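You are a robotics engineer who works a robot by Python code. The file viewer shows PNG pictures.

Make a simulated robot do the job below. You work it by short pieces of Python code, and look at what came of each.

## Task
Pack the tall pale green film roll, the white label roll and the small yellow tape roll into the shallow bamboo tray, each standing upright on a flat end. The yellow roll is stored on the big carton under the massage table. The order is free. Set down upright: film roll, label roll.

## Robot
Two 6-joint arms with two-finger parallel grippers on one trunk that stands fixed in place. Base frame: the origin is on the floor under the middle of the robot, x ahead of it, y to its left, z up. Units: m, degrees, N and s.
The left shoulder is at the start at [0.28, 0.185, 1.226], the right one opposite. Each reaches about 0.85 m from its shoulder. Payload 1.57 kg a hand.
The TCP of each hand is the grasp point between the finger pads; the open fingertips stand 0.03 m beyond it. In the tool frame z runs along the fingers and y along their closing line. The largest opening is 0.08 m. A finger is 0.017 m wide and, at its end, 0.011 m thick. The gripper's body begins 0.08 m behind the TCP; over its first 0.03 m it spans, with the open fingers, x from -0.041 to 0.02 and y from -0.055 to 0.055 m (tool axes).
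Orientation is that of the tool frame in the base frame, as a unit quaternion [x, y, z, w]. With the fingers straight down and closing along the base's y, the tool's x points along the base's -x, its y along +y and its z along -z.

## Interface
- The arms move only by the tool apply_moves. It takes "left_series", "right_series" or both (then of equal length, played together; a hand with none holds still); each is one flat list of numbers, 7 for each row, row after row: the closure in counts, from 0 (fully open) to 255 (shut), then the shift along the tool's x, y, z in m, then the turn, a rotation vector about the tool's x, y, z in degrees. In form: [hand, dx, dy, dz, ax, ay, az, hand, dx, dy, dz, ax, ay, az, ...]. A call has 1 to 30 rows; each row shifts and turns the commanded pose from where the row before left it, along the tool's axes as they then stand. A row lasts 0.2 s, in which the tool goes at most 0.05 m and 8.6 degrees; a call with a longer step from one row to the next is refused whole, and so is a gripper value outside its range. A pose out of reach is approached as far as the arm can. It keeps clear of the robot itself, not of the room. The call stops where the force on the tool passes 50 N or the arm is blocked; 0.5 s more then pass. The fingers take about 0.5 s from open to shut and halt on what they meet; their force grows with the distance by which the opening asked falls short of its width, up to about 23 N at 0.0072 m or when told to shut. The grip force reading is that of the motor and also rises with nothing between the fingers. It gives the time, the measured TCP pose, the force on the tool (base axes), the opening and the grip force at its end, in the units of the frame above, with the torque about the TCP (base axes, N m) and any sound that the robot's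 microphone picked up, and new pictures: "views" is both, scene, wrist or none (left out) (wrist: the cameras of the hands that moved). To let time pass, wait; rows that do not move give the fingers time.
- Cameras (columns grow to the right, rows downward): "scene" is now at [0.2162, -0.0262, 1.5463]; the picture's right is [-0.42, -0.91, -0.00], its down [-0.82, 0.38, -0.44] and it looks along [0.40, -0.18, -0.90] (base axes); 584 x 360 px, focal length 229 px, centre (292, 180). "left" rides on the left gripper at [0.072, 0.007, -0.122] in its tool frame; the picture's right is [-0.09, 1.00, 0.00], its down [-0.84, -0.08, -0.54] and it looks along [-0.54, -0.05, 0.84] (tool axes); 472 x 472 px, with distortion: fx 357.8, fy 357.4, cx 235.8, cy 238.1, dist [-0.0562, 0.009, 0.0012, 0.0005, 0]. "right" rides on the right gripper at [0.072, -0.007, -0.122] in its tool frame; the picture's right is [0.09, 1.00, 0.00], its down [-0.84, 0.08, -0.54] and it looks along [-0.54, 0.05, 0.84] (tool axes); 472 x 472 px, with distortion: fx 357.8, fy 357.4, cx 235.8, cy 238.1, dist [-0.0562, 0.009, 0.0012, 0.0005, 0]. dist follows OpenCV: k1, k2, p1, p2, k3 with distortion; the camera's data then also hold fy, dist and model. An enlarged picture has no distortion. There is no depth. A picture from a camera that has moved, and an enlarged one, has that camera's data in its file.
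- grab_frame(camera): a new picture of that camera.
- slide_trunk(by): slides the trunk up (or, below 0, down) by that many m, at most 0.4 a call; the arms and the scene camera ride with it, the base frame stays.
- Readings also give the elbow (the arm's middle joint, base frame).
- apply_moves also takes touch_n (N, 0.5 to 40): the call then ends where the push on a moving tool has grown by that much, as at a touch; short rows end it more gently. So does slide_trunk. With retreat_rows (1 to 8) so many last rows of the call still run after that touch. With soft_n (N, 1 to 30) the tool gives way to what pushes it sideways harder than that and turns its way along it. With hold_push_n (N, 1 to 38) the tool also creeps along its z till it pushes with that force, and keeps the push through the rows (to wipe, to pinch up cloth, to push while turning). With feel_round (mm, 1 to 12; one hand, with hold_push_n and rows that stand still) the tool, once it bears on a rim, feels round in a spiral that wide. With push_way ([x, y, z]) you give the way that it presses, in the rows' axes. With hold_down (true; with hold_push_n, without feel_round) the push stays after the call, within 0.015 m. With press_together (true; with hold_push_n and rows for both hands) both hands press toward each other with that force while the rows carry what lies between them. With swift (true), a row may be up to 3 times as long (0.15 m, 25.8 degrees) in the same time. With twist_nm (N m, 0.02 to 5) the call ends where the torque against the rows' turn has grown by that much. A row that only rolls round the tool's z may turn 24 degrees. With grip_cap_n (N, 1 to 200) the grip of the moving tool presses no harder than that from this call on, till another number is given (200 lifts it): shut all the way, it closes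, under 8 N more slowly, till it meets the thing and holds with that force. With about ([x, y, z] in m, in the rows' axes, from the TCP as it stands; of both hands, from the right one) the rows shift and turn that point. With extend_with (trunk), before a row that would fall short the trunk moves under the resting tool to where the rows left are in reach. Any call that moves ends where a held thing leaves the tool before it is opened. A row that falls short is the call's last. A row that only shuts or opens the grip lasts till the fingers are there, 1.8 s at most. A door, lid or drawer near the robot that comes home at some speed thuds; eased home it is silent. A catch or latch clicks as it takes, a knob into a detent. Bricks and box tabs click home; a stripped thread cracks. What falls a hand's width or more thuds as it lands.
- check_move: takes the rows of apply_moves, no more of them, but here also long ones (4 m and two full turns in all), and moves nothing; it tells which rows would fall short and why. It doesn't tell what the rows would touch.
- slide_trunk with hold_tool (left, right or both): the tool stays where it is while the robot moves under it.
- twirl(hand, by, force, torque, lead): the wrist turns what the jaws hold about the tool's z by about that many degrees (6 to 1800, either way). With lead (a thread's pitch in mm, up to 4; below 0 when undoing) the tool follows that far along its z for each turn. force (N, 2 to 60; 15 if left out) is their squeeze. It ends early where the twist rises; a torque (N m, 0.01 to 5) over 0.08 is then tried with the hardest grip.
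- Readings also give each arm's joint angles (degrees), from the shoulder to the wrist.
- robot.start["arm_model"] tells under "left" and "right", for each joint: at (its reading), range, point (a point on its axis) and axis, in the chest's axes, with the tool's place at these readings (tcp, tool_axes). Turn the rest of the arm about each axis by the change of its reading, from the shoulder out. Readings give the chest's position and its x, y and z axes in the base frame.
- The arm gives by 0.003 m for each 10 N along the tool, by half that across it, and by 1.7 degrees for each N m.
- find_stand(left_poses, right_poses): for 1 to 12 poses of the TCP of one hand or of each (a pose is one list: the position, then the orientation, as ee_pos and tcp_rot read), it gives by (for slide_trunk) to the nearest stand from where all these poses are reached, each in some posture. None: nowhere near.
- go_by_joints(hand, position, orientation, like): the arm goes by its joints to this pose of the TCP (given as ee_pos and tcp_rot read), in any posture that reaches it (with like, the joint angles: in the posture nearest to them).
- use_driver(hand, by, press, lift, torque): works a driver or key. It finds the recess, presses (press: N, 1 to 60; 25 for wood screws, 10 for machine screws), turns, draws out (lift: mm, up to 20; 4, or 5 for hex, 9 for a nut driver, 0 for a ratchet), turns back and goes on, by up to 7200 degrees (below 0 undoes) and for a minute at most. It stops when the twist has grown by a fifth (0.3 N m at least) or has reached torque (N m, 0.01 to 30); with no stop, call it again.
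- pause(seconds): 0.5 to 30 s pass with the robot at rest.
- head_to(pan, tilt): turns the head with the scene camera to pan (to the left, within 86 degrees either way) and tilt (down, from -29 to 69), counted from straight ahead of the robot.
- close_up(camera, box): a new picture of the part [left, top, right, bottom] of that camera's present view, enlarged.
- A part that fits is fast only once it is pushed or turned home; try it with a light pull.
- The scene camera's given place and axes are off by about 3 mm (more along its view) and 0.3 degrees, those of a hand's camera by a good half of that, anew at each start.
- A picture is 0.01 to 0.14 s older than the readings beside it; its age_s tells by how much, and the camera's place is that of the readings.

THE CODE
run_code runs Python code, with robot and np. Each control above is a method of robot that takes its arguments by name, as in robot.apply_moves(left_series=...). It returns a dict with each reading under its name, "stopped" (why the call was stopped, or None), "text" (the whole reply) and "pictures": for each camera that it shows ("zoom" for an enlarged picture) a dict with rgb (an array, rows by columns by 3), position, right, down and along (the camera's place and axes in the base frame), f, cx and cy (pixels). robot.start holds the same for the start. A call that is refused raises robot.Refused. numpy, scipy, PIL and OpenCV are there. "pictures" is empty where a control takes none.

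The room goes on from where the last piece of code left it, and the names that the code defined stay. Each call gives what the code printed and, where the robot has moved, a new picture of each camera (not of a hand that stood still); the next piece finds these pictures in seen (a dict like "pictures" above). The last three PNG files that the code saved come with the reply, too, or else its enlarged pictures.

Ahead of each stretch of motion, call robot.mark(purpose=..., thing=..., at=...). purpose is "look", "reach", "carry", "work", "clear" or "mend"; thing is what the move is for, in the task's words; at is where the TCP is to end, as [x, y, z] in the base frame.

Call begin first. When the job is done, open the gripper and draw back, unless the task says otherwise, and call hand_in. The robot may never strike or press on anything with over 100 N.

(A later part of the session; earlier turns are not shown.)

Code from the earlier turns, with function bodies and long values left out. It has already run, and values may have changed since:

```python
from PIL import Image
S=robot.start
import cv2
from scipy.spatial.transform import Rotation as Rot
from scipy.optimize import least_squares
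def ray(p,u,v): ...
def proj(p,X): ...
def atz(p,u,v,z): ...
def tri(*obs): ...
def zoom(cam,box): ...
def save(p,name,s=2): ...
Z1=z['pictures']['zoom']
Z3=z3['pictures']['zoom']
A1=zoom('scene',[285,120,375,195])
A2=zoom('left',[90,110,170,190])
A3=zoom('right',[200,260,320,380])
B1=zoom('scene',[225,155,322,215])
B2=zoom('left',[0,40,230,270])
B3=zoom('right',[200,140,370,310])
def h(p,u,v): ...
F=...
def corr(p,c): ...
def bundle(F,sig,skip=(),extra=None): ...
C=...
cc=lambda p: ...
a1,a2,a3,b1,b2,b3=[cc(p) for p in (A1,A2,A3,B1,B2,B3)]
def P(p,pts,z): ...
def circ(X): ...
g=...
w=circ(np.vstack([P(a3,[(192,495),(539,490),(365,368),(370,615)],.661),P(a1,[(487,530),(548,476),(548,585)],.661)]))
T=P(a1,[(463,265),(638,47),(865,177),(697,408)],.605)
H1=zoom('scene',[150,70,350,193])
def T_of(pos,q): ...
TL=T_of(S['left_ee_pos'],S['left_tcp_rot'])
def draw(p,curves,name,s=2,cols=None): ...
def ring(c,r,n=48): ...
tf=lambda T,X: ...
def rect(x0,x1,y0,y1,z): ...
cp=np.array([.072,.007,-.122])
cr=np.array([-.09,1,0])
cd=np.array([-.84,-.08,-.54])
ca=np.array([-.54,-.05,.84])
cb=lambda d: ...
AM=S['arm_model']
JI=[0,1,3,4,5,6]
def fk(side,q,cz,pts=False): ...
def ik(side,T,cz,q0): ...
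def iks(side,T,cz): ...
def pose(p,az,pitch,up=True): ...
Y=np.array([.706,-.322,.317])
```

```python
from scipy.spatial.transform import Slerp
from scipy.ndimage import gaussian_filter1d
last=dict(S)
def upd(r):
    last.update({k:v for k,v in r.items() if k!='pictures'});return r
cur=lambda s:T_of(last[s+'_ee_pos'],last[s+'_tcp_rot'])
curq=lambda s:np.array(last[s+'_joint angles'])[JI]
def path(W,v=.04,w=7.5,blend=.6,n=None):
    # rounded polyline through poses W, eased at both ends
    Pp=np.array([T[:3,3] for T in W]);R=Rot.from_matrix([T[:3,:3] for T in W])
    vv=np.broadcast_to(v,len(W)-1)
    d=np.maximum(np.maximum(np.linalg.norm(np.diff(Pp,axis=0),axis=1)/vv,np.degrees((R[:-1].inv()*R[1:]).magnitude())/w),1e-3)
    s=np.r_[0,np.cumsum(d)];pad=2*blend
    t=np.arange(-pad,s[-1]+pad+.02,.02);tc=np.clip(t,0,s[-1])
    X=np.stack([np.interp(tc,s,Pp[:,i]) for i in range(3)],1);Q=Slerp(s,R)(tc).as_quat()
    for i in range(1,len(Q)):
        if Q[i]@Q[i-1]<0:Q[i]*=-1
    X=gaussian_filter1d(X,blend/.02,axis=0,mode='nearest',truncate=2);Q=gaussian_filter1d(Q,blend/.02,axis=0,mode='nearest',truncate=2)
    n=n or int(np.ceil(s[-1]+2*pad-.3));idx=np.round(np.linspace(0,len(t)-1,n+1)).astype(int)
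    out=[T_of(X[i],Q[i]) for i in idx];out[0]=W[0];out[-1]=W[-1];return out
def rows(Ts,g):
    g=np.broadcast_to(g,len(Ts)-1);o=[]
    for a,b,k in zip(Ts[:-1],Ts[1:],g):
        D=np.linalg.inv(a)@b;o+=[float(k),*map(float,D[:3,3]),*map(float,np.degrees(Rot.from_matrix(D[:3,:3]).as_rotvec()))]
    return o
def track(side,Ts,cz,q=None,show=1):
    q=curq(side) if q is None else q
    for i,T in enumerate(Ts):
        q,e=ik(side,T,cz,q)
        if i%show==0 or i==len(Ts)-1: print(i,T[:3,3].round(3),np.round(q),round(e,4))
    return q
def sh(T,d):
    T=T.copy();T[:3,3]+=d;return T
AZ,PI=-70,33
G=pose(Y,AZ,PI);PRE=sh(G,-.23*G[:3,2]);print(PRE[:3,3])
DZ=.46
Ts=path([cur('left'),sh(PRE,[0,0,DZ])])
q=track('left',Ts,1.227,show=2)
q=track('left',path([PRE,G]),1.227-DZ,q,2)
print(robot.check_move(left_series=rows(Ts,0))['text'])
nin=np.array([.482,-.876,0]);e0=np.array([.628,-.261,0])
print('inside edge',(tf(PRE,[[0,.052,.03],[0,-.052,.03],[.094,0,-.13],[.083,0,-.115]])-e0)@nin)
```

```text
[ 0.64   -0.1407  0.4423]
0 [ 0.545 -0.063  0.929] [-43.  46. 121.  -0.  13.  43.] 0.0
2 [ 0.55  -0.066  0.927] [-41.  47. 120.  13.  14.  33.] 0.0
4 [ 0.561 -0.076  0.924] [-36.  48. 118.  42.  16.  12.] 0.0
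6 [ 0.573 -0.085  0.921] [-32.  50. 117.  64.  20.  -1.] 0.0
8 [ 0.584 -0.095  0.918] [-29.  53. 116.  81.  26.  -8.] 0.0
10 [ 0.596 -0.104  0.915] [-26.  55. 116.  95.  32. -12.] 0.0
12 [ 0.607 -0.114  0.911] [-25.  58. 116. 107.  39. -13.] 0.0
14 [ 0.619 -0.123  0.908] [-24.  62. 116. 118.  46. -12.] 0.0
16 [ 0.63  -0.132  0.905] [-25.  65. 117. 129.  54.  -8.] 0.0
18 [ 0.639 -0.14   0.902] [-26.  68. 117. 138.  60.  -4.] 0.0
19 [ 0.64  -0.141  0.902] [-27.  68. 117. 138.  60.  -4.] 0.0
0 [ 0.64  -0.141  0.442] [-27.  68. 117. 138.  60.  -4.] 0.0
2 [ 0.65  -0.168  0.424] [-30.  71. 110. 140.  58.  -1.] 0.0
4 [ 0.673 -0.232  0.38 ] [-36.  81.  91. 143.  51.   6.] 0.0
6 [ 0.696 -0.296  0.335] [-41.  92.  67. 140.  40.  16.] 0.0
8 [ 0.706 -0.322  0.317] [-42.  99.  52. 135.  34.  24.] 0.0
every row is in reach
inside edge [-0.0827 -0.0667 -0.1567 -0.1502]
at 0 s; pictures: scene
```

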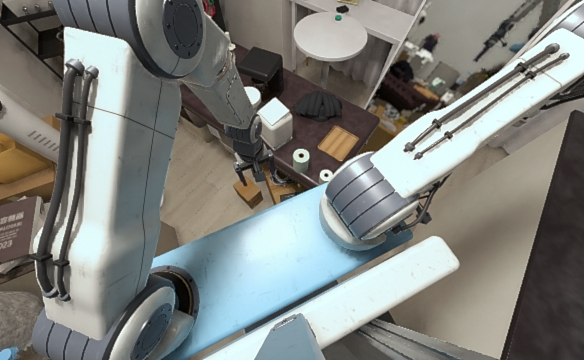

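```python
AZ,PI=-63,45
def gp(c,az,pi=45,off=.012):
    T=pose(c,az,pi,False);return sh(T,-off*T[:3,2])
G=gp([.706,-.322,.315],AZ);PRE=sh(G,-.22*G[:3,2]);print(PRE[:3,3])
for DZ in (.4,.44):
    print(DZ)
    q0,e=ik('left',PRE,1.227-DZ,[-30,60,115,-30,-40,20]);print(q0,e)
    q=track('left',path([PRE,G]),1.227-DZ,q0,3)
    print((fk('left',q,1.227-DZ,True)[1]-e0)@nin,fk('left',q,1.227-DZ,True)[1][:,2])
    PL=gp([.659,-.483,.628],-72)
    q=track('left',path([G,PRE,gp([.63,-.18,.76],-68),sh(PL,[-.01,.04,.12]),PL]),1.227-DZ,q,2)
print('inside edge',(tf(PRE,[[0,.052,.03],[0,-.052,.03],[-.041,.055,-.08]])-e0)@nin)
for z_ in(.54,.56,.58):print('cushion',z_,(P(b2,[(200,160),(400,385),(560,565)],z_)-e0)@nin,(P(b3,[(400,610),(460,735)],z_)-e0)@nin)
```

```text
[ 0.6315 -0.1758  0.479 ]
0.4
[-38.0235  65.8831 113.264  -25.3416 -44.2272   0.5128] 1.815628323528754e-16
0 [ 0.632 -0.176  0.479] [-38.  66. 113. -25. -44.   1.] 0.0
3 [ 0.654 -0.22   0.429] [-41.  76.  97. -25. -38.   4.] 0.0
6 [ 0.692 -0.294  0.346] [-45.  97.  58. -36. -22.  21.] 0.0
8 [ 0.702 -0.314  0.323] [-46. 106.  40. -53. -15.  39.] 0.0
[-0.5575 -0.5575 -0.2622 -0.1835 -0.0764 -0.0269] [0.7271 0.8271 0.7039 0.6466 0.4826 0.4331]
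0 [ 0.702 -0.314  0.323] [-46. 106.  40. -53. -15.  39.] 0.0
2 [ 0.692 -0.294  0.346] [-45.  96.  59. -36. -22.  20.] 0.0
4 [ 0.666 -0.244  0.402] [-42.  82.  86. -26. -34.   7.] 0.0
6 [ 0.641 -0.194  0.459] [-39.  70. 107. -25. -42.   2.] 0.0
8 [ 0.631 -0.175  0.53 ] [-38.  57. 118. -29. -41.   3.] 0.0
10 [ 0.629 -0.174  0.609] [-37.  43. 123. -37. -33.  12.] 0.0
12 [ 0.628 -0.173  0.689] [-37.  30. 124. -56. -25.  31.] 0.0
14 [ 0.628 -0.181  0.76 ] [-37.  21. 120. -86. -21.  63.] 0.0
16 [ 0.633 -0.252  0.765] [ -44.   27.  108. -100.  -18.   82.] 0.0
18 [ 0.639 -0.332  0.761] [ -50.   37.   91. -122.  -17.  109.] 0.0
20 [ 0.645 -0.41   0.756] [ -55.   48.   69. -147.  -22.  136.] 0.0
22 [ 0.651 -0.452  0.704] [ -56.   61.   55. -151.  -23.  142.] 0.0
24 [ 0.656 -0.473  0.641] [ -57.   72.   43. -152.  -23.  144.] 0.0
25 [ 0.656 -0.475  0.636] [ -57.   73.   42. -153.  -23.  144.] 0.0
0.44
[-38.0234  58.877  117.3477 -26.7216 -41.601    2.3963] 4.95457941817721e-16
0 [ 0.632 -0.176  0.479] [-38.  59. 117. -27. -42.   2.] 0.0
3 [ 0.654 -0.22   0.429] [-41.  69. 102. -26. -37.   6.] 0.0
6 [ 0.692 -0.294  0.346] [-45.  89.  68. -34. -24.  18.] 0.0
8 [ 0.702 -0.314  0.323] [-46.  96.  54. -43. -18.  29.] 0.0
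[-0.5575 -0.5575 -0.2465 -0.1719 -0.0764 -0.0269] [0.6871 0.7871 0.7171 0.6541 0.4826 0.4331]
0 [ 0.702 -0.314  0.323] [-46.  96.  54. -43. -18.  29.] 0.0
2 [ 0.692 -0.294  0.346] [-45.  89.  68. -33. -24.  18.] 0.0
4 [ 0.666 -0.244  0.402] [-42.  75.  92. -27. -33.   8.] 0.0
6 [ 0.641 -0.194  0.459] [-39.  63. 111. -26. -40.   4.] 0.0
8 [ 0.631 -0.175  0.53 ] [-38.  50. 121. -31. -37.   6.] 0.0
10 [ 0.629 -0.174  0.609] [-37.  36. 124. -44. -29.  19.] 0.0
12 [ 0.628 -0.173  0.689] [-37.  24. 123. -70. -22.  47.] 0.0
14 [ 0.628 -0.181  0.76 ] [ -37.   16.  117. -105.  -22.   83.] 0.0
16 [ 0.633 -0.252  0.765] [ -44.   23.  105. -118.  -20.  102.] 0.0
18 [ 0.639 -0.332  0.761] [ -50.   33.   88. -136.  -21.  123.] 0.0
20 [ 0.645 -0.41   0.756] [ -55.   46.   66. -153.  -27.  143.] 0.0
22 [ 0.651 -0.452  0.704] [ -56.   58.   53. -156.  -28.  147.] 0.0
24 [ 0.656 -0.473  0.641] [ -57.   68.   43. -156.  -26.  147.] 0.0
25 [ 0.656 -0.475  0.636] [ -57.   69.   42. -156.  -26.  148.] 0.0
inside edge [-0.0501 -0.0534 -0.0987]
cushion 0.54 [-0.0036 -0.0034 -0.0033] [-0.0059 -0.0066]
cushion 0.56 [-0.0134 -0.0132 -0.0131] [-0.0091 -0.0097]
cushion 0.58 [-0.0231 -0.023  -0.0228] [-0.0123 -0.0129]
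at 0 s; pictures: none, as the robot has not moved
```

```python
quat=lambda T:Rot.from_matrix(T[:3,:3]).as_quat().tolist()
def brief(r,s):
    print('stopped',r['stopped'],'t',r['t'],*[f'{k}={r.get(s+"_"+k)}' for k in('ee_pos','tcp_rot','force','torque','grip_width','grip_force','joint angles')],r.get('chest position'),sep='  ')
robot.mark(purpose='reach',thing='small yellow tape roll',at=PRE[:3,3].tolist())
r=upd(robot.go_by_joints(hand='left',position=(PRE[:3,3]+[0,0,.4]).tolist(),orientation=quat(PRE),like=[-38,66,0,113,-25,-44,0.5]));brief(r,'left')
if r['stopped'] is None and np.linalg.norm(cur('left')[:3,3]-PRE[:3,3]-[0,0,.4])<.006:
    r=upd(robot.slide_trunk(by=-.4));print(r['text'])
```

```text
stopped  None  t  2.1  ee_pos=[0.6315, -0.1773, 0.8786]  tcp_rot=[0.485, 0.787, -0.2, 0.326]  force=[0.2, -0.3, 0.7]  torque=[-0.01, 0.0, 0.0]  grip_width=0.0801  grip_force=0.0  joint angles=[-38.2, 65.8, 0.0, 113.2, -25.3, -44.2, 0.4]  [0.2803, -0.001, 1.2271]
t: 8.0
left_ee_pos: [0.6319, -0.1758, 0.4793]
left_tcp_rot: [0.484, 0.786, -0.2, 0.327]
left_force: [0.3, 0.5, -1.1]
left_torque: [-0.01, 0.01, -0.02]
left_grip_width: 0.0801
left_grip_force: 0.1
left_joint angles: [-38.1, 66.0, 0.0, 113.1, -25.3, -44.3, 0.4]
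left_elbow: [0.5296, -0.0096, 0.9302]
right_ee_pos: [0.3016, -0.3862, 0.4545]
right_tcp_rot: [0.0, 1.0, 0.0, 0.0]
right_force: [0.0, 0.2, -0.1]
right_torque: [0.0, -0.05, 0.02]
right_grip_width: 0.0799
right_grip_force: 0.0
right_joint angles: [84.3, 60.9, 0.0, 146.2, 0.0, -27.1, -84.3]
right_elbow: [0.3091, -0.4865, 0.9576]
trunk travel left (down, up): [-0.421, 0.569]
chest position: [0.2807, -0.0004, 0.8282]
chest axes: [[1.0, 0.0, -0.0001], [0.0, 1.0, 0.0001], [0.0001, -0.0001, 1.0]]
head pan, tilt: [-24.9, 64.0]
at 8 s; pictures: scene, right, left
```

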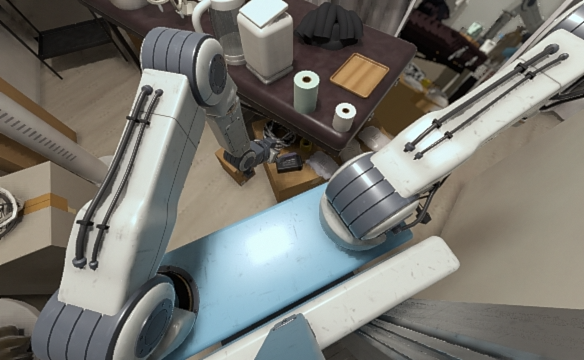

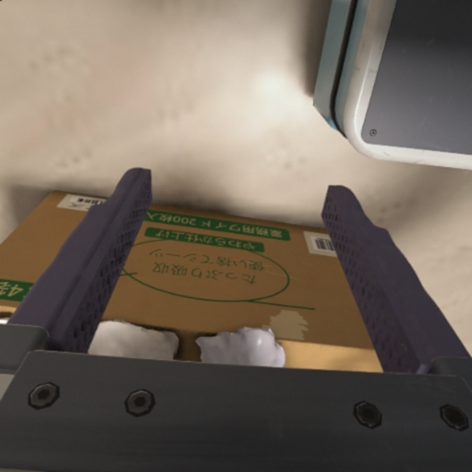

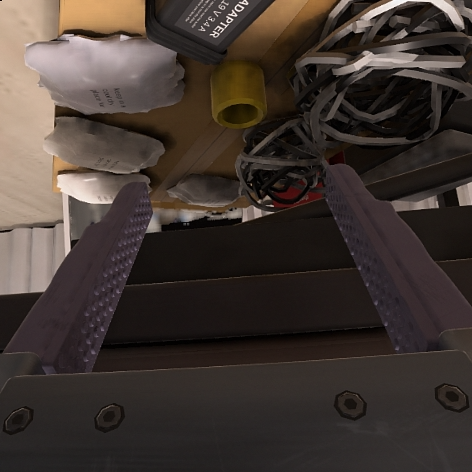

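```python
L1=seen['left'];L1['cam']='l2'
D1=zoom('left',[150,0,350,200]);save(D1,'a1.png')
D2=zoom('scene',[240,110,350,180]);save(D2,'a2.png')
D3=zoom('left',[0,0,472,472]);save(np.clip((D3['rgb']/255.)**.55*255,0,255),'a3.png')
```

```text
at 8 s; pictures: a1.png, a2.png, a3.png
```

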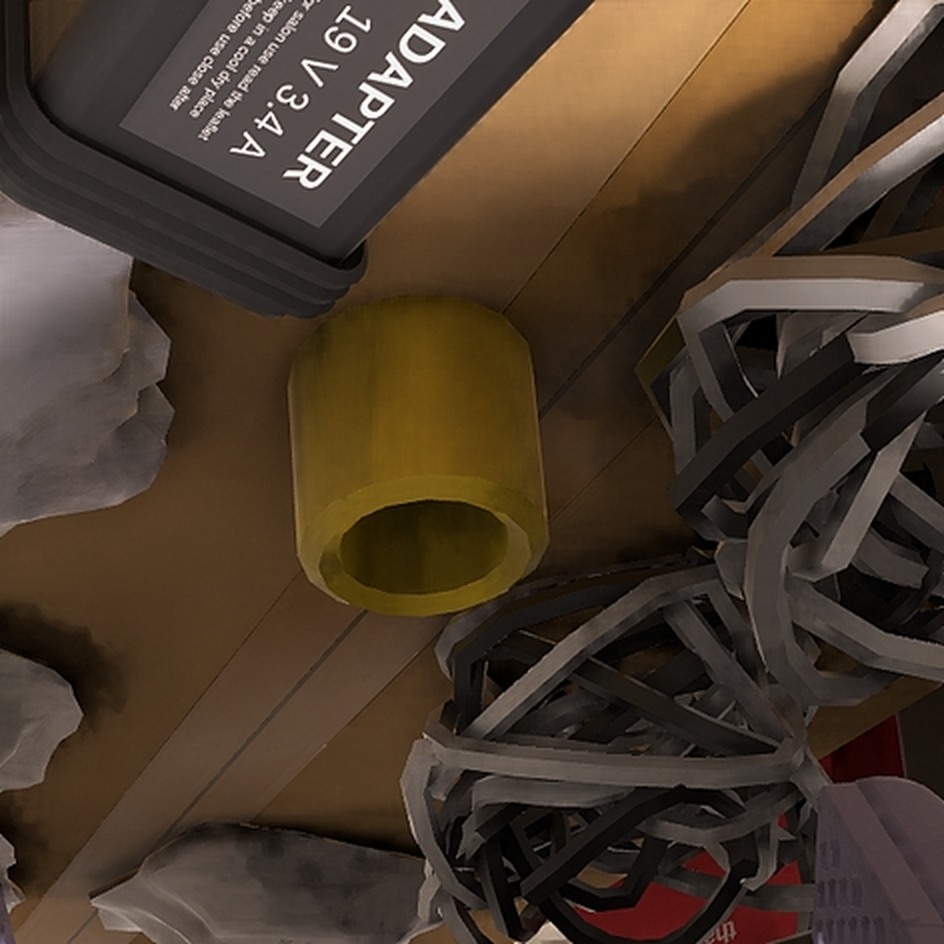

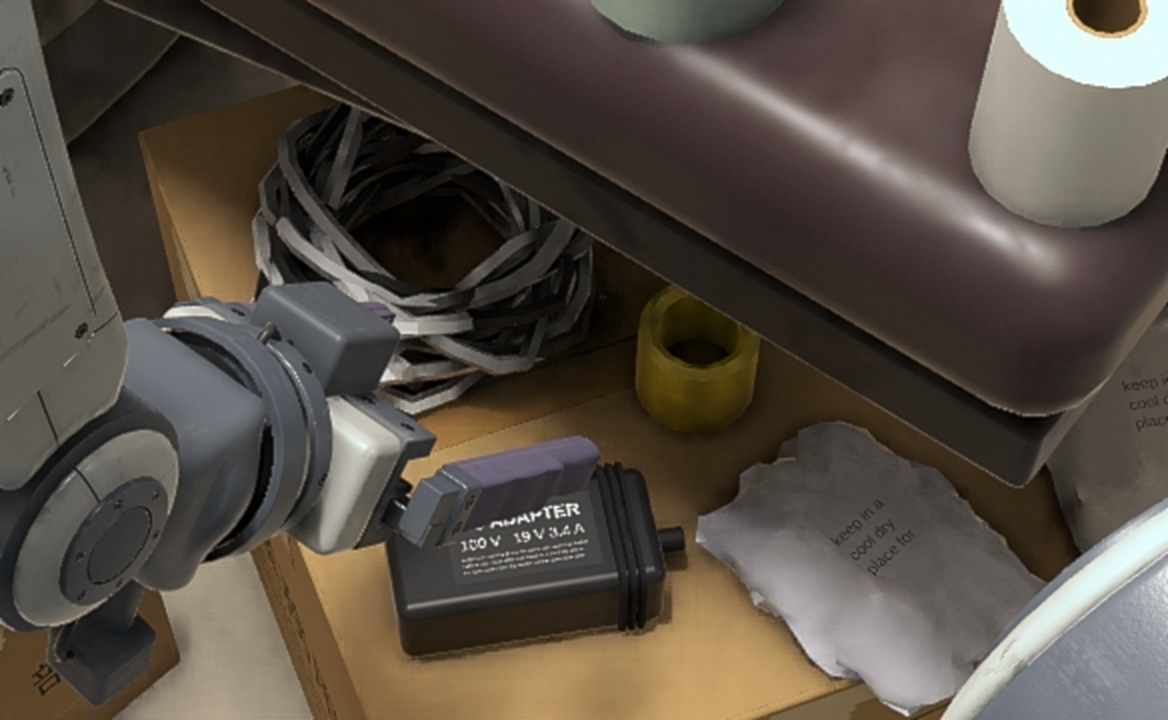

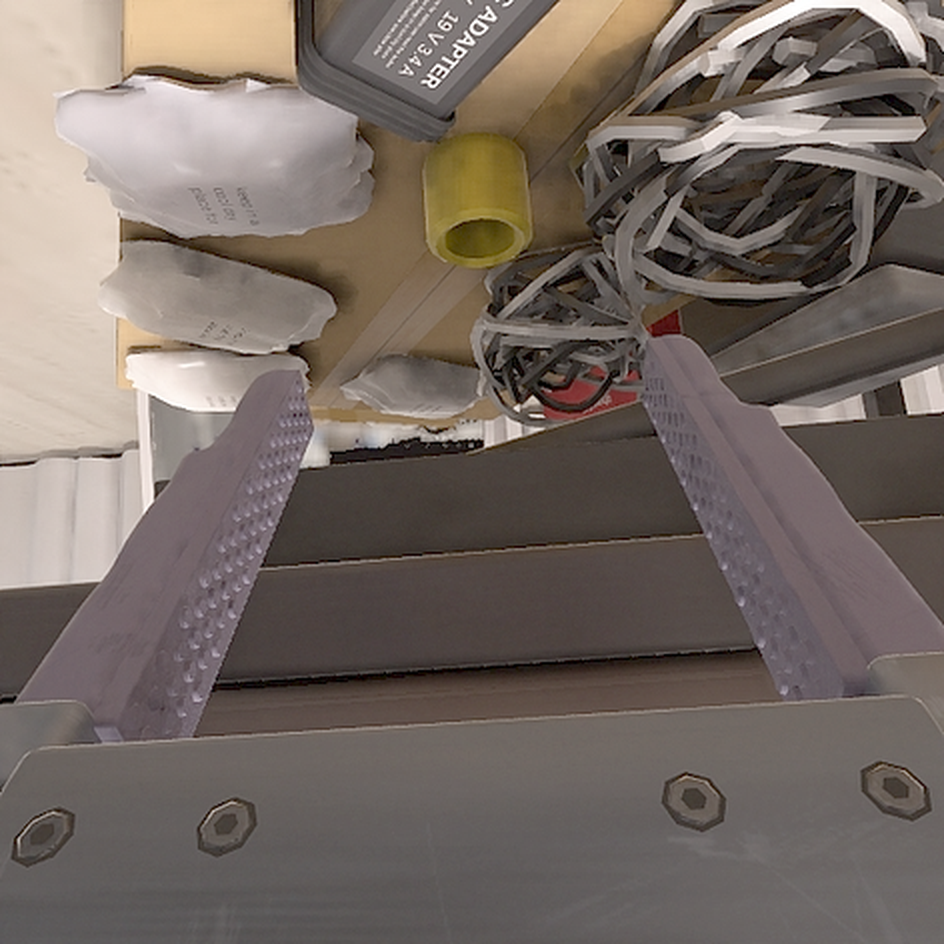

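```python
axm=lambda p:np.stack([p['right'],p['down'],p['along']],1)
def corr(p,c):
    q=dict(p);A=axm(p);R=Rot.from_rotvec(A@c[3:]).as_matrix()
    q['position']=np.array(p['position'])+A@c[:3]
    for a in('right','down','along'):q[a]=R@np.array(p[a])
    return q
D1['cam']='l';D3['cam']='l';D2['cam']='s'
F['R']+=[h(D1,306,177),h(D2,575,508)]
F['ytop']=[h(D1,424,547),h(D2,699,322)]
F['papertxt']+=[h(D2,873,538),h(D3,222,209)]
F['frame']+=[h(D2,1018,487)]
SIG={'s':(.003,.3),'l':(.0018,.18),'r':(.0018,.18)}
C=bundle(F,SIG,skip=('trayc','frame','plug','papertxt'),extra=lambda P:[P['cbot'][2]/0.003])
d1,d2,d3,b2=cc(D1),cc(D2),cc(D3),cc(B2)
zt=tri(h(d1,424,547),h(d2,699,322))[0][2]
print(circ(P(d1,[(341,548),(507,545),(424,501),(424,594)],zt)))
print(circ(P(d1,[(297,548),(549,535),(420,475)],zt-.003)),P(d1,[(297,548),(549,535)],zt-.003))
print('base',circ(P(d1,[(290,380),(335,315),(410,293),(490,305),(530,350)],.293)),circ(P(d2,[(637,390),(660,422),(692,433),(730,422),(752,392)],.293)))
for uv in [(305,468),(665,438),(940,415),(300,566),(650,538),(400,675)]:
    o,d=ray(d3,uv[0]/2,uv[1]/2);print(o+d*((e0-o)@nin)/(d@nin))
print((P(d2,[(1018,487),(700,300),(430,135)],.4986)-e0)@nin,(P(b2,[(490,428),(800,790)],.4986)-e0)@nin)
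for z_ in(.3,.32,.34):print('cable',z_,P(d1,[(640,380),(682,300),(672,500),(560,565),(440,640),(700,565)],z_)[:,:2].round(3).tolist(),P(d2,[(595,290),(585,325),(530,368)],z_)[:,:2].round(3).tolist())
```

```text
s [-0.0018  0.0023  0.0011] [-0.2604  0.1202  0.123 ]
l [0.0003 0.0005 0.0003] [-0.0273  0.0366  0.019 ]
r [-0.0011  0.0009 -0.    ] [-0.0694 -0.0364 -0.0087]
seam [ 0.7535 -0.14    0.2909] [0.0004, 0.0002, 0.0003]
tape [ 0.7291 -0.139   0.2921] [0.0006, 0.0004, 0.0006]
tape2 [ 0.7781 -0.1422  0.2905] [0.0002, 0.0001, 0.0002]
R [ 0.6533 -0.2385  0.33  ] [0.0005, 0.0002, 0.0002, 0.0007, 0.0009]
cbot [ 0.5651 -0.1291 -0.0011] [0.0003, 0.0003]
frame [ 0.5107 -0.3295  0.4961] [0.0014, 0.0005, 0.0018]
trayc [ 0.7293 -0.405   0.6076] [0.0004, 0.0004]
green [ 0.6697 -0.2813  0.7042] [0.0001, 0.0001]
white [ 0.5589 -0.35    0.6586] [0.0001, 0.0001]
sbox [ 0.8361 -0.0895  0.1645] [0.0006, 0.0006]
sseam [ 0.9081 -0.0619  0.1675] [0.0007, 0.0007]
paper [ 0.5258 -0.3282  0.2988] [0.0, 0.0]
paper2 [ 0.6353 -0.288   0.2988] [0.0008, 0.0008]
papertxt [ 0.5927 -0.3444  0.3235] [0.0017, 0.001, 0.001, 0.0005]
plug [ 0.6314 -0.2793  0.3149] [0.0011, 0.0011]
ytop [ 0.7119 -0.325   0.3287] [0.0008, 0.0008]
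(array([ 0.7114, -0.3255,  0.0174]), np.float64(7.020790191326898e-05))
(array([ 0.7134, -0.3301,  0.0266]), np.float64(7.850664562880638e-14)) [[ 0.6878 -0.3372  0.3257]
 [ 0.7366 -0.317   0.3257]]
base (array([ 0.7086, -0.3195,  0.0253]), np.float64(0.00031151581873577194)) (array([ 0.7069, -0.3221,  0.025 ]), np.float64(0.0003455506989817267))
[ 0.6144 -0.2685  0.4617]
[ 0.7146 -0.2134  0.4622]
[ 0.7855 -0.1744  0.4625]
[ 0.6126 -0.2695  0.4931]
[ 0.7074 -0.2173  0.4926]
[ 0.6392 -0.2548  0.5278]
[-0.     -0.0001  0.0019] [0.0011 0.0029]
cable 0.3 [[0.749, -0.297], [0.745, -0.274], [0.779, -0.332], [0.767, -0.364], [0.754, -0.406], [0.801, -0.354]] [[0.765, -0.302], [0.75, -0.29], [0.74, -0.259]]
cable 0.32 [[0.733, -0.274], [0.729, -0.253], [0.76, -0.305], [0.75, -0.335], [0.737, -0.373], [0.78, -0.325]] [[0.752, -0.296], [0.737, -0.284], [0.727, -0.254]]
cable 0.34 [[0.717, -0.251], [0.713, -0.232], [0.741, -0.279], [0.732, -0.306], [0.721, -0.34], [0.759, -0.297]] [[0.739, -0.289], [0.725, -0.278], [0.715, -0.248]]
at 8 s; pictures: none, as the robot has not moved
```

```python
br=lambda p,g=.5:np.clip((p['rgb']/255.)**g*255,0,255)
E1=zoom('left',[20,170,220,370]);E1['cam']='l';save(br(E1),'a1.png')
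E2=zoom('left',[232,90,472,330]);E2['cam']='l';save(br(E2),'a2.png')
E3=zoom('scene',[310,60,440,170]);E3['cam']='s';save(br(E3),'a3.png')
vv=np.array([.876,.482,0]);corner=np.array([.5105,-.3295,0])
o,d=ray(d3,155/2,483/2);print(o,(o-e0)@nin)
for dd in(.03,.05,.08,.1,.15,.2):
    X=o+d*(dd+(e0-o)@nin)/(d@nin);print(dd,X,(X-corner)@vv)
```

```text
[ 0.5764 -0.0515  0.5146] -0.20838851336955455
0.03 [ 0.5691 -0.3277  0.4548] 0.05221405598991209
0.05 [ 0.5685 -0.3508  0.4497] 0.04050765434467817
0.08 [ 0.5676 -0.3856  0.4422] 0.022948051876827226
0.1 [ 0.5669 -0.4088  0.4372] 0.011241650231593212
0.15 [ 0.5654 -0.4667  0.4247] -0.018024353881491678
0.2 [ 0.5639 -0.5246  0.4121] -0.047290357994576544
at 8 s; pictures: a1.png, a2.png, a3.png
```

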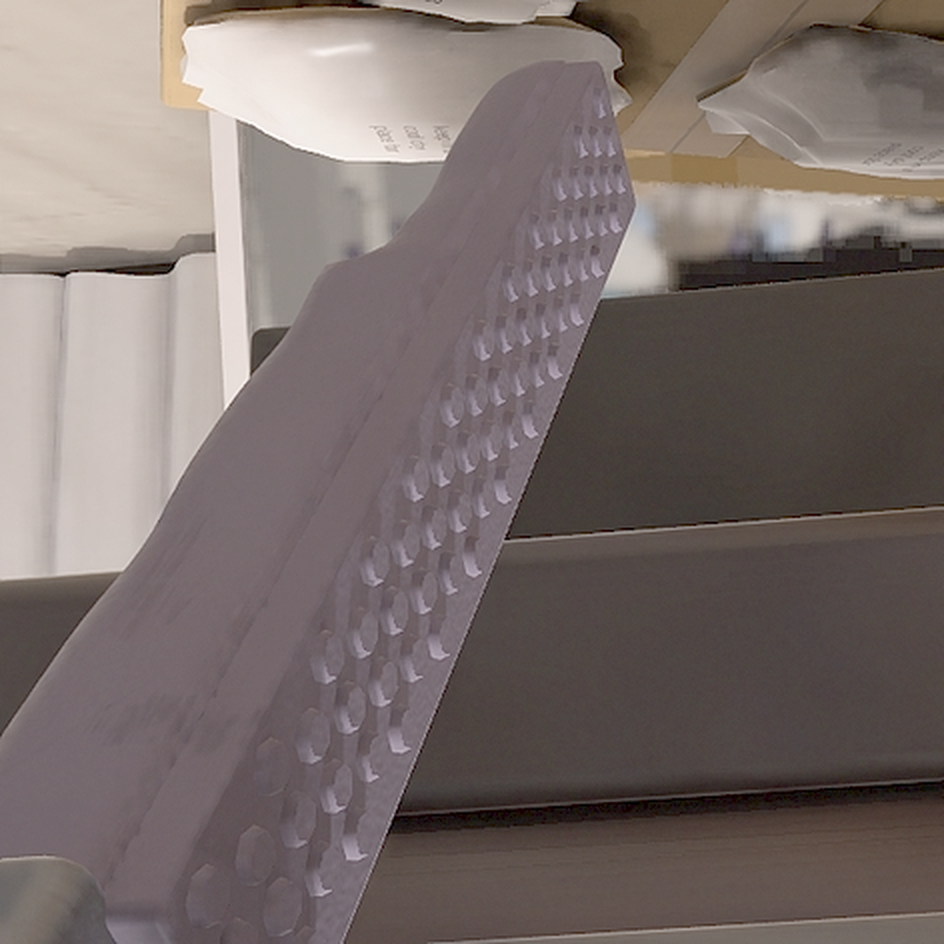

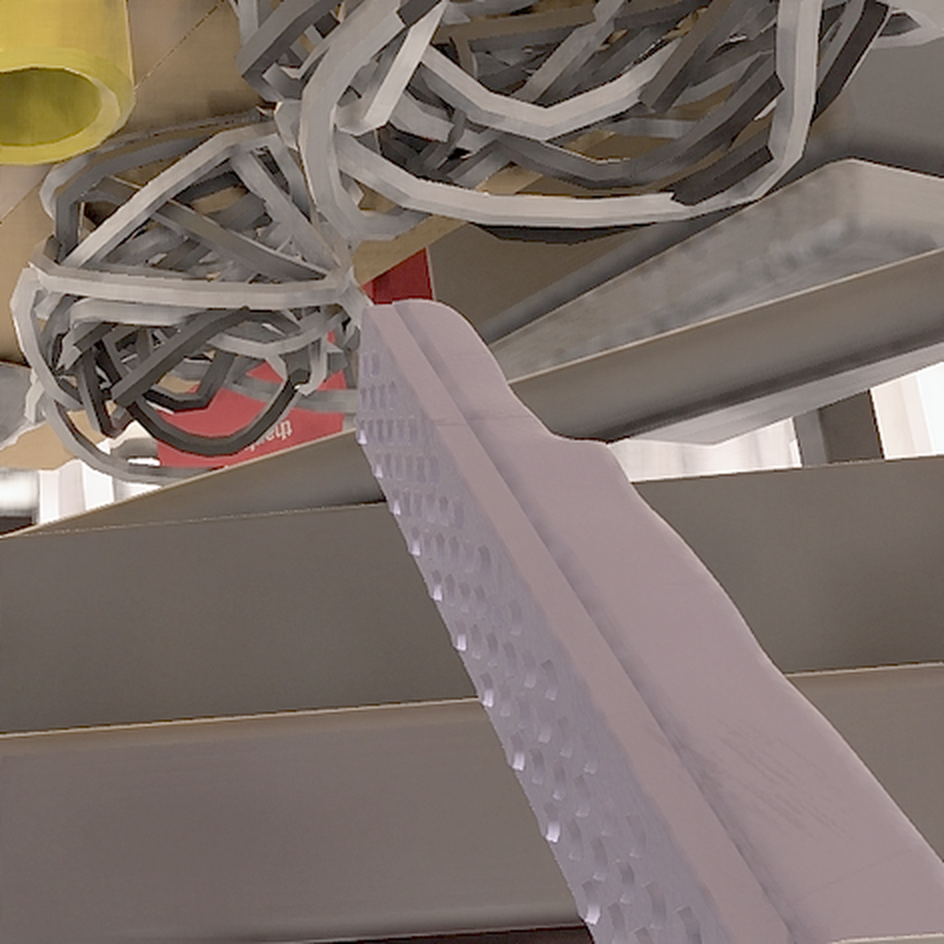

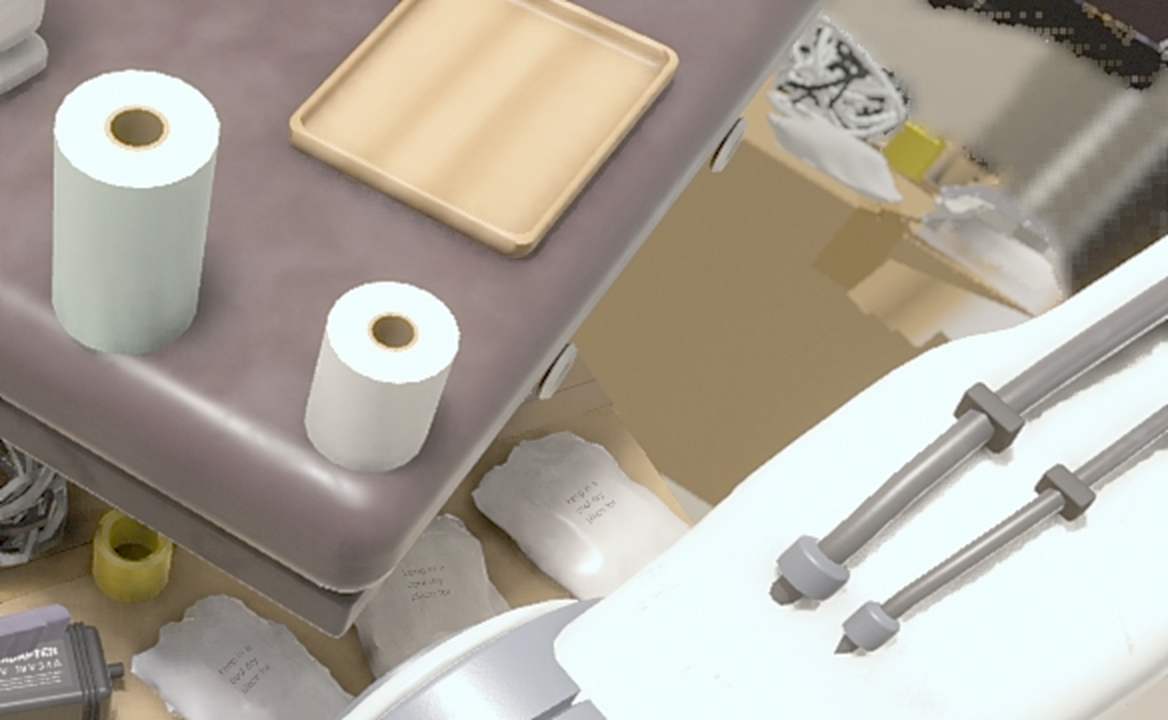

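```python
YC=np.array([.710,-.3238,.312])
G=gp(YC,-63,45,.015)
def box(x0,x1,y0,y1,z0,z1):
    a=rect(x0,x1,y0,y1,z0);b=rect(x0,x1,y0,y1,z1)
    return np.vstack([a,b,b[1],a[1],a[2],b[2],b[3],a[3]])
def fingers(w): return [box(-.0085,.0085,w/2,w/2+.011,-.03,.03),box(-.0085,.0085,-w/2,-w/2-.011,-.03,.03)]
cv=[tf(G,f) for f in fingers(.063)]+[ring([*YC[:2],.292],.0255),ring([*YC[:2],.3287],.0255)]
draw(d1,cv,'a1.png')
cbx=lambda d:np.array([cp+cr*a*.013+cd*b*.013-ca*d for a,b in [(-1,-1),(1,-1),(1,1),(-1,1),(-1,-1)]])
draw(d2,cv+[tf(cur('left'),x) for x in [rect(-.041,-.041,-.015,.015,-.09),rect(-.041,-.041,-.015,.015,-.12),cbx(0),cbx(.02),ring([0,0,-.14],.033)]+fingers(.08)],'a2.png')
```

```text
at 8 s; pictures: a1.png, a2.png
```

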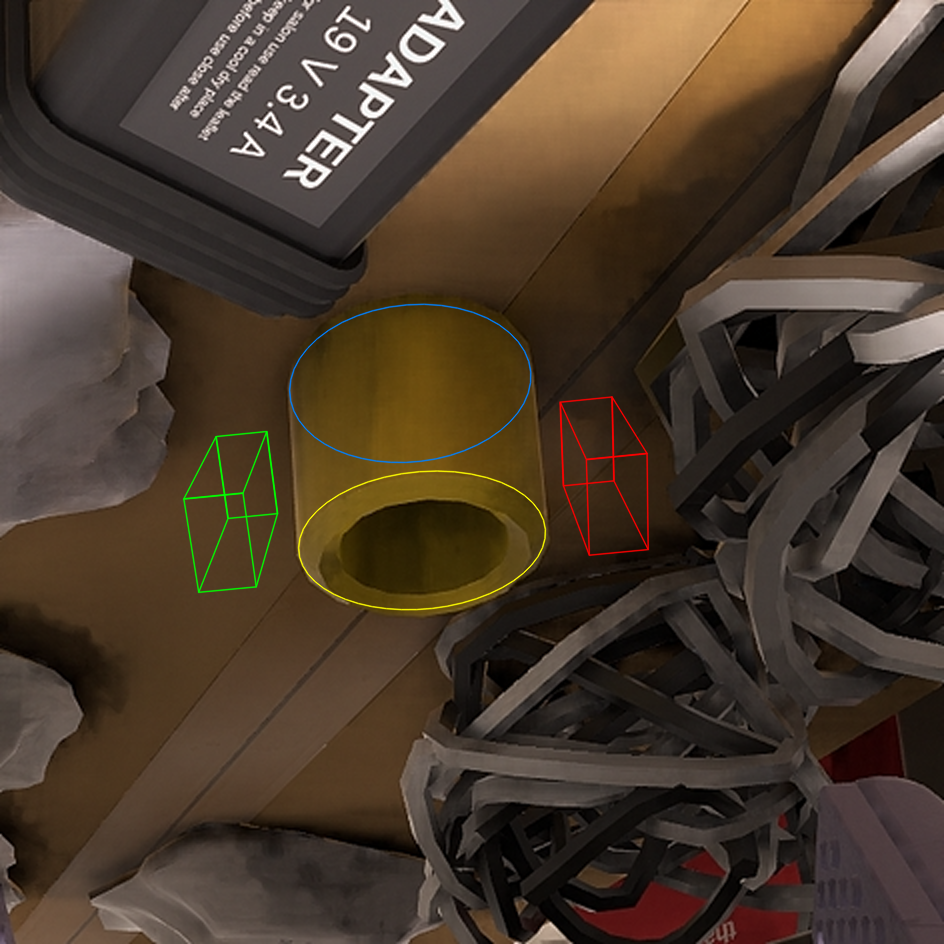

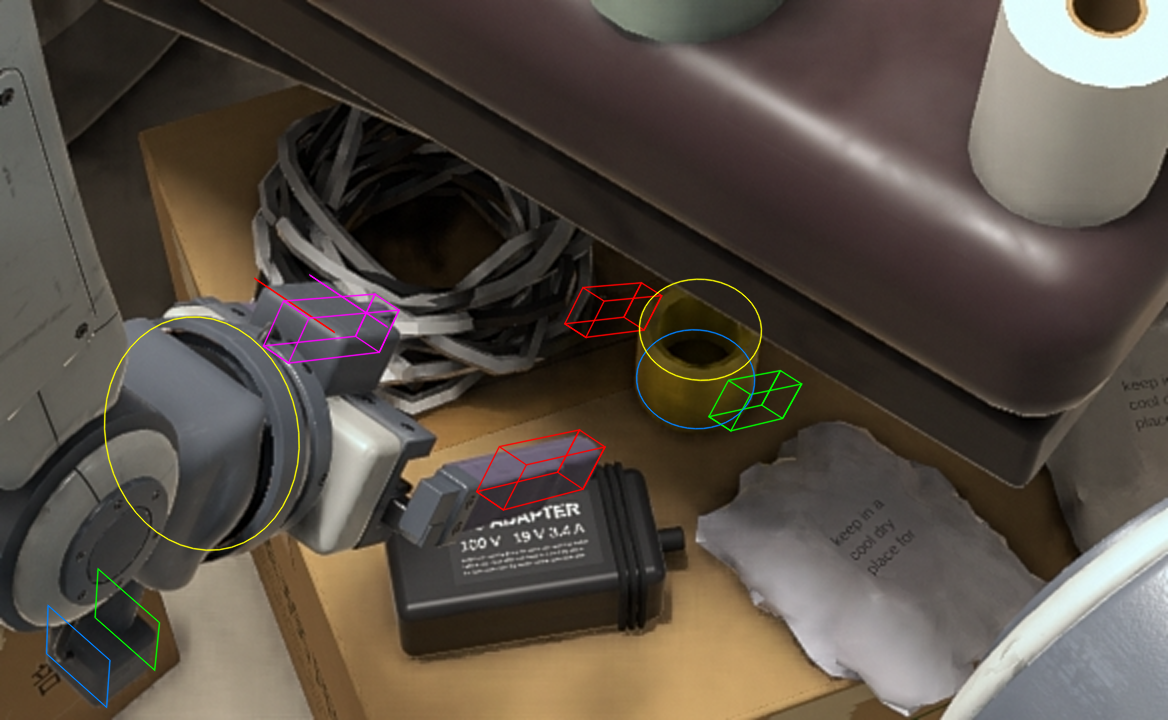

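```python
def go(side,W,g,v=.04,blend=.6,w=7.5,**kw):
    Ts=path([cur(side)]+W,v=v,blend=blend,w=w)
    if callable(g): g=g(len(Ts)-1)
    r=upd(robot.apply_moves(**{side+'_series':rows(Ts,g)},**kw));brief(r,side)
    print('rows',len(Ts)-1,'err',cur(side)[:3,3]-W[-1][:3,3],np.degrees(Rot.from_matrix(cur(side)[:3,:3]@W[-1][:3,:3].T).as_rotvec()), r.get('sound'));return r
robot.mark(purpose='reach',thing='small yellow tape roll',at=G[:3,3].tolist())
r=go('left',[sh(G,-.07*G[:3,2])],51,v=.03)
D4=zoom('left',[0,0,472,472]);D4['cam']='l';d4=cc(D4)
d4b=dict(d4);d4b['rgb']=br(d4,.6);draw(d4b,cv,'a1.png')
D5=zoom('scene',[240,110,350,180]);D5['cam']='s';save(D5,'a2.png')
```

```text
stopped  None  t  9.9  ee_pos=[0.6829, -0.2696, 0.3726]  tcp_rot=[0.482, 0.788, -0.201, 0.325]  force=[-0.8, 0.2, -0.3]  torque=[0.0, 0.01, 0.01]  grip_width=0.0642  grip_force=0.1  joint angles=[-43.5, 89.4, 0.0, 72.2, -30.1, -28.0, 13.2]  [0.2807, -0.0004, 0.8282]
rows 8 err [0.0002 0.0006 0.0005] [-0.0443  0.2011  0.0113] None
at 10 s; pictures: scene, left, a1.png, a2.png
```

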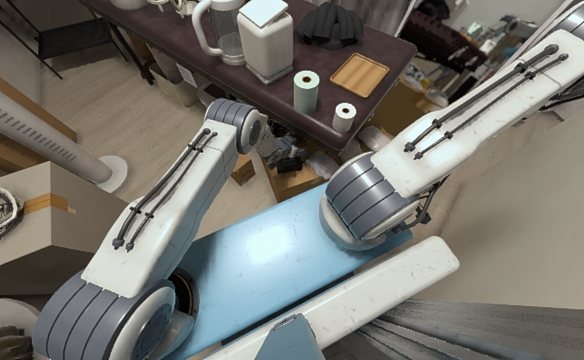

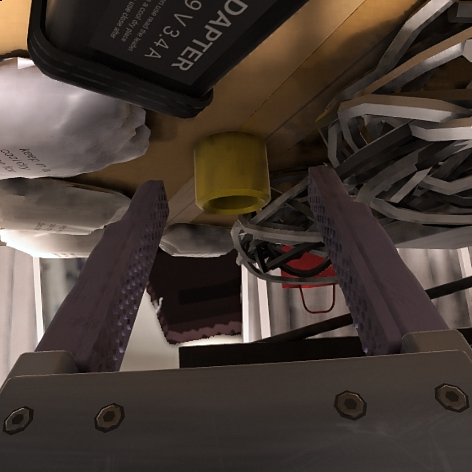

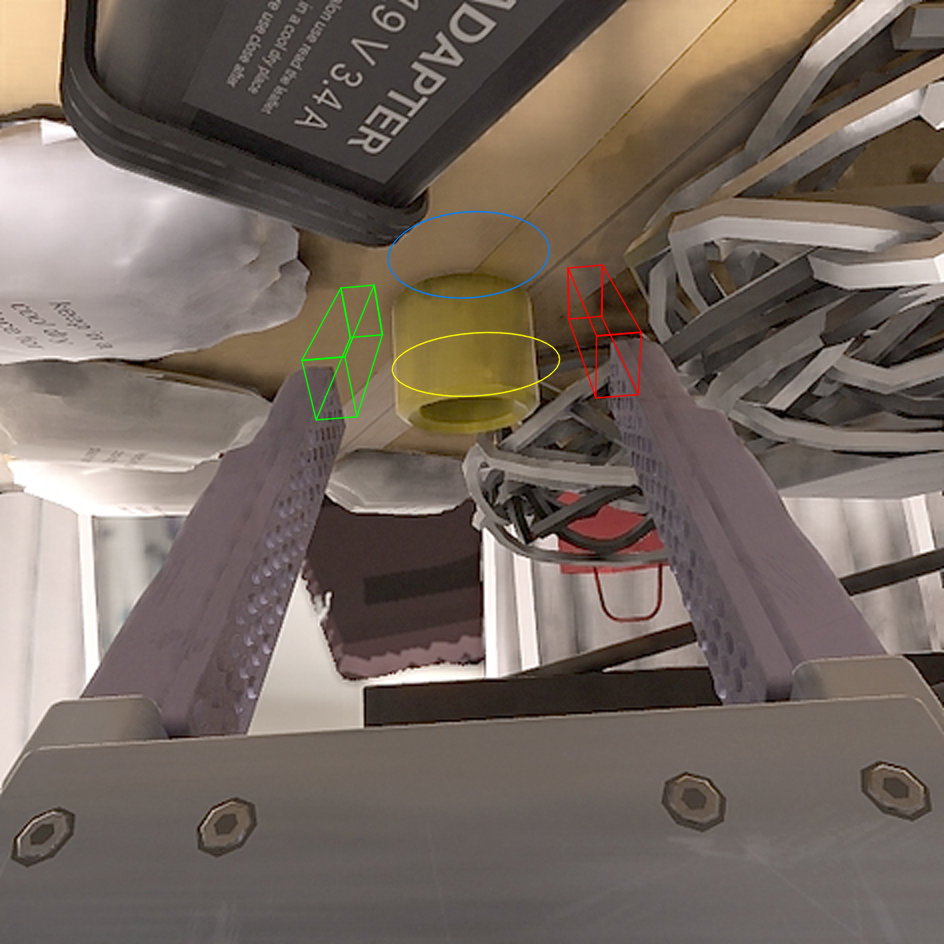

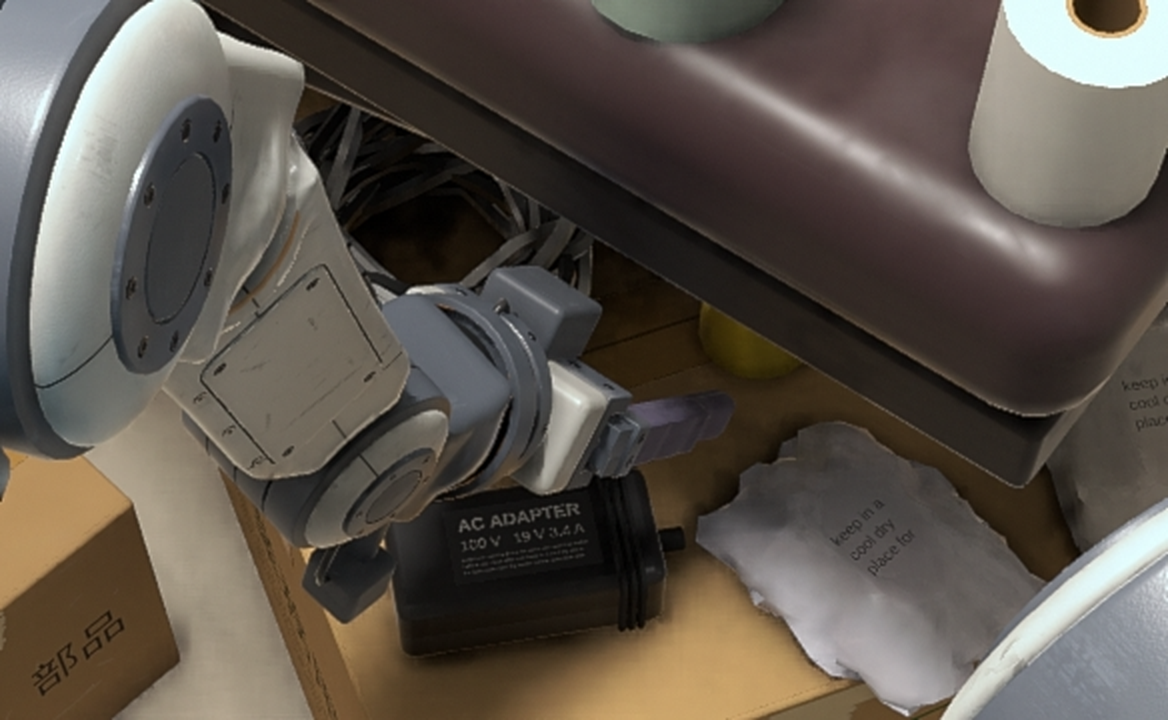

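```python
D6=zoom('left',[160,100,310,250]);D6['cam']='l';save(br(D6,.7),'a1.png')
d5=cc(D5);e1=cc(E1)
X,e=tri(h(d4,364,686),h(e1,252,331));print('rail corner',X,e,(X-e0)@nin,(X-corner)@vv)
print(circ(P(d5,[(699,330),(715,362),(752,379),(785,375),(802,365)],.292)))
print(circ(P(d4,[(391,312),(412,285),(455,273),(500,279),(528,300)],.292)))
```

```text
rail corner [ 0.6065 -0.2085  0.4447] [0.049, 0.049] -0.05634342890230644 0.14246957041322153
(array([ 0.7206, -0.3603,  0.026 ]), np.float64(9.404769806570235e-05))
(array([ 0.7205, -0.3564,  0.025 ]), np.float64(0.000591255457969106))
at 10 s; pictures: a1.png
```

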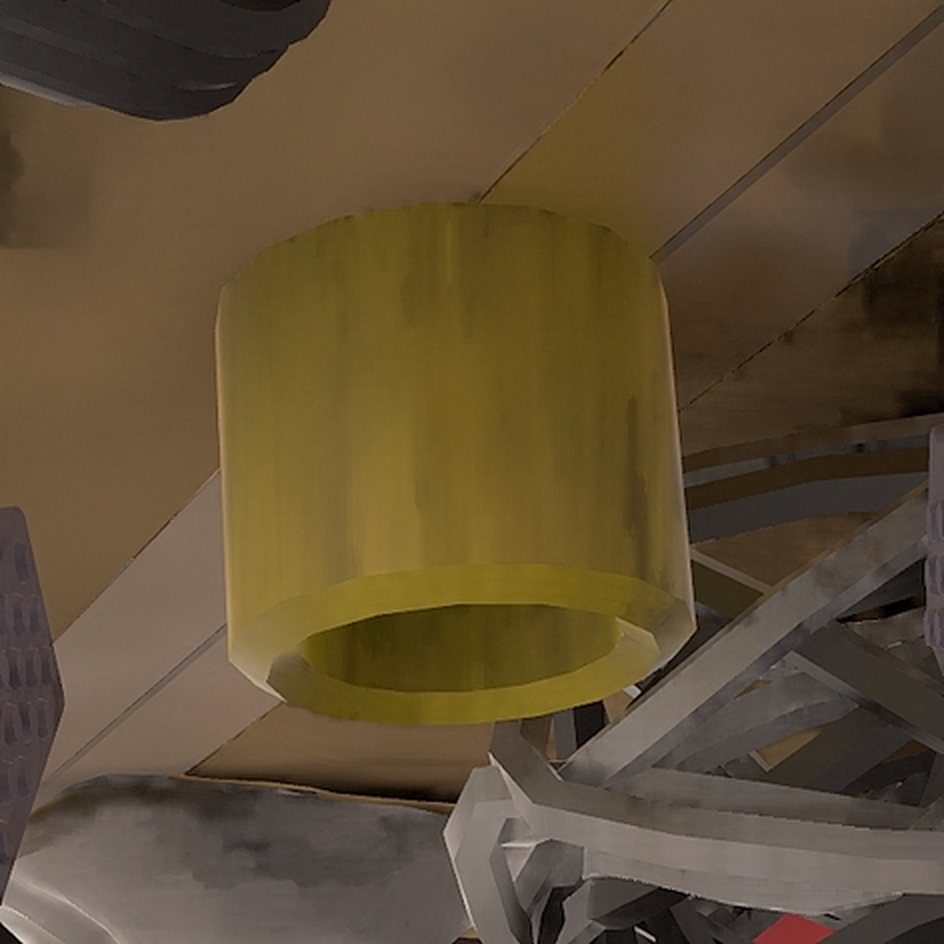

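```python
o2,dd2=ray(d4,364/2,686/2);o,d=ray(e1,252/2,331/2)
for dd in(.02,.03,.04,.05,.06,.08):
    X=o+d*(dd+(e0-o)@nin)/(d@nin);X2=o2+dd2*(X[2]-o2[2])/dd2[2]
    print(dd,'z',X[2].round(4),'v near',((X-corner)@vv).round(4),'v far',((X2-corner)@vv).round(4),'u far',((X2-e0)@nin).round(3))
z1=cc(Z1);e3=cc(E3)
print('table far edge',[(atz(z1,u,v,.585)-e0)@nin for u,v in [(440,80),(400,58),(300,10)]])
a1=cc(A1)
print('rings',tri(h(a1,935,220),h(e3,730,143)),tri(h(e3,560,371),(cc(Z3),133,268)))
print([(x[0]-e0)@nin for x in (tri(h(a1,935,220),h(e3,730,143)),tri(h(e3,560,371),(cc(Z3),133,268)))])
d6=cc(D6)
for z_ in(.327,.329,.331,.333):print(z_,circ(P(d6,[(298,646),(620,630),(470,604),(460,692),(350,683),(575,675)],z_)))
for z_ in(.29,.292,.294):print(z_,circ(P(d6,[(219,295),(280,243),(420,203),(545,211),(620,238),(665,280)],z_)))
```

```text
0.02 z 0.4567 v near 0.0579 v far 0.0116 u far 0.6
0.03 z 0.4541 v near 0.052 v far 0.0206 u far 0.564
0.04 z 0.4516 v near 0.0462 v far 0.0297 u far 0.529
0.05 z 0.4491 v near 0.0403 v far 0.0387 u far 0.493
0.06 z 0.4465 v near 0.0344 v far 0.0477 u far 0.458
0.08 z 0.4415 v near 0.0227 v far 0.0658 u far 0.387
table far edge [np.float64(0.5440775508049309), np.float64(0.5481243652409036), np.float64(0.5406007481842322)]
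rings (array([ 0.6895, -0.6869,  0.5258]), [0.0004, 0.0004]) (array([ 0.5892, -0.5024,  0.5273]), [0.0007, 0.0007])
[np.float64(0.4027499263733116), np.float64(0.19280122557675164)]
0.327 (array([ 0.7265, -0.368 ,  0.0174]), np.float64(0.0017915414251716485))
0.329 (array([ 0.724 , -0.3624,  0.017 ]), np.float64(0.0017465178012425406))
0.331 (array([ 0.7215, -0.3568,  0.0165]), np.float64(0.0017014941772586917))
0.333 (array([ 0.719 , -0.3512,  0.0161]), np.float64(0.0016564705533188041))
0.29 (array([ 0.7228, -0.3601,  0.0259]), np.float64(0.00038050574625619546))
0.292 (array([ 0.7211, -0.3564,  0.0254]), np.float64(0.0003739780681892915))
0.294 (array([ 0.7195, -0.3527,  0.025 ]), np.float64(0.0003674503902217352))
at 10 s; pictures: none, as the robot has not moved
```

```python
D7=zoom('left',[212,20,472,280]);D7['cam']='l';save(br(D7,.7),'a1.png')
save(br(D1,.7),'a2.png')
D8=zoom('scene',[262,112,327,152]);D8['cam']='s';save(br(D8,.5),'a3.png')
```

```text
at 10 s; pictures: a1.png, a2.png, a3.png
```

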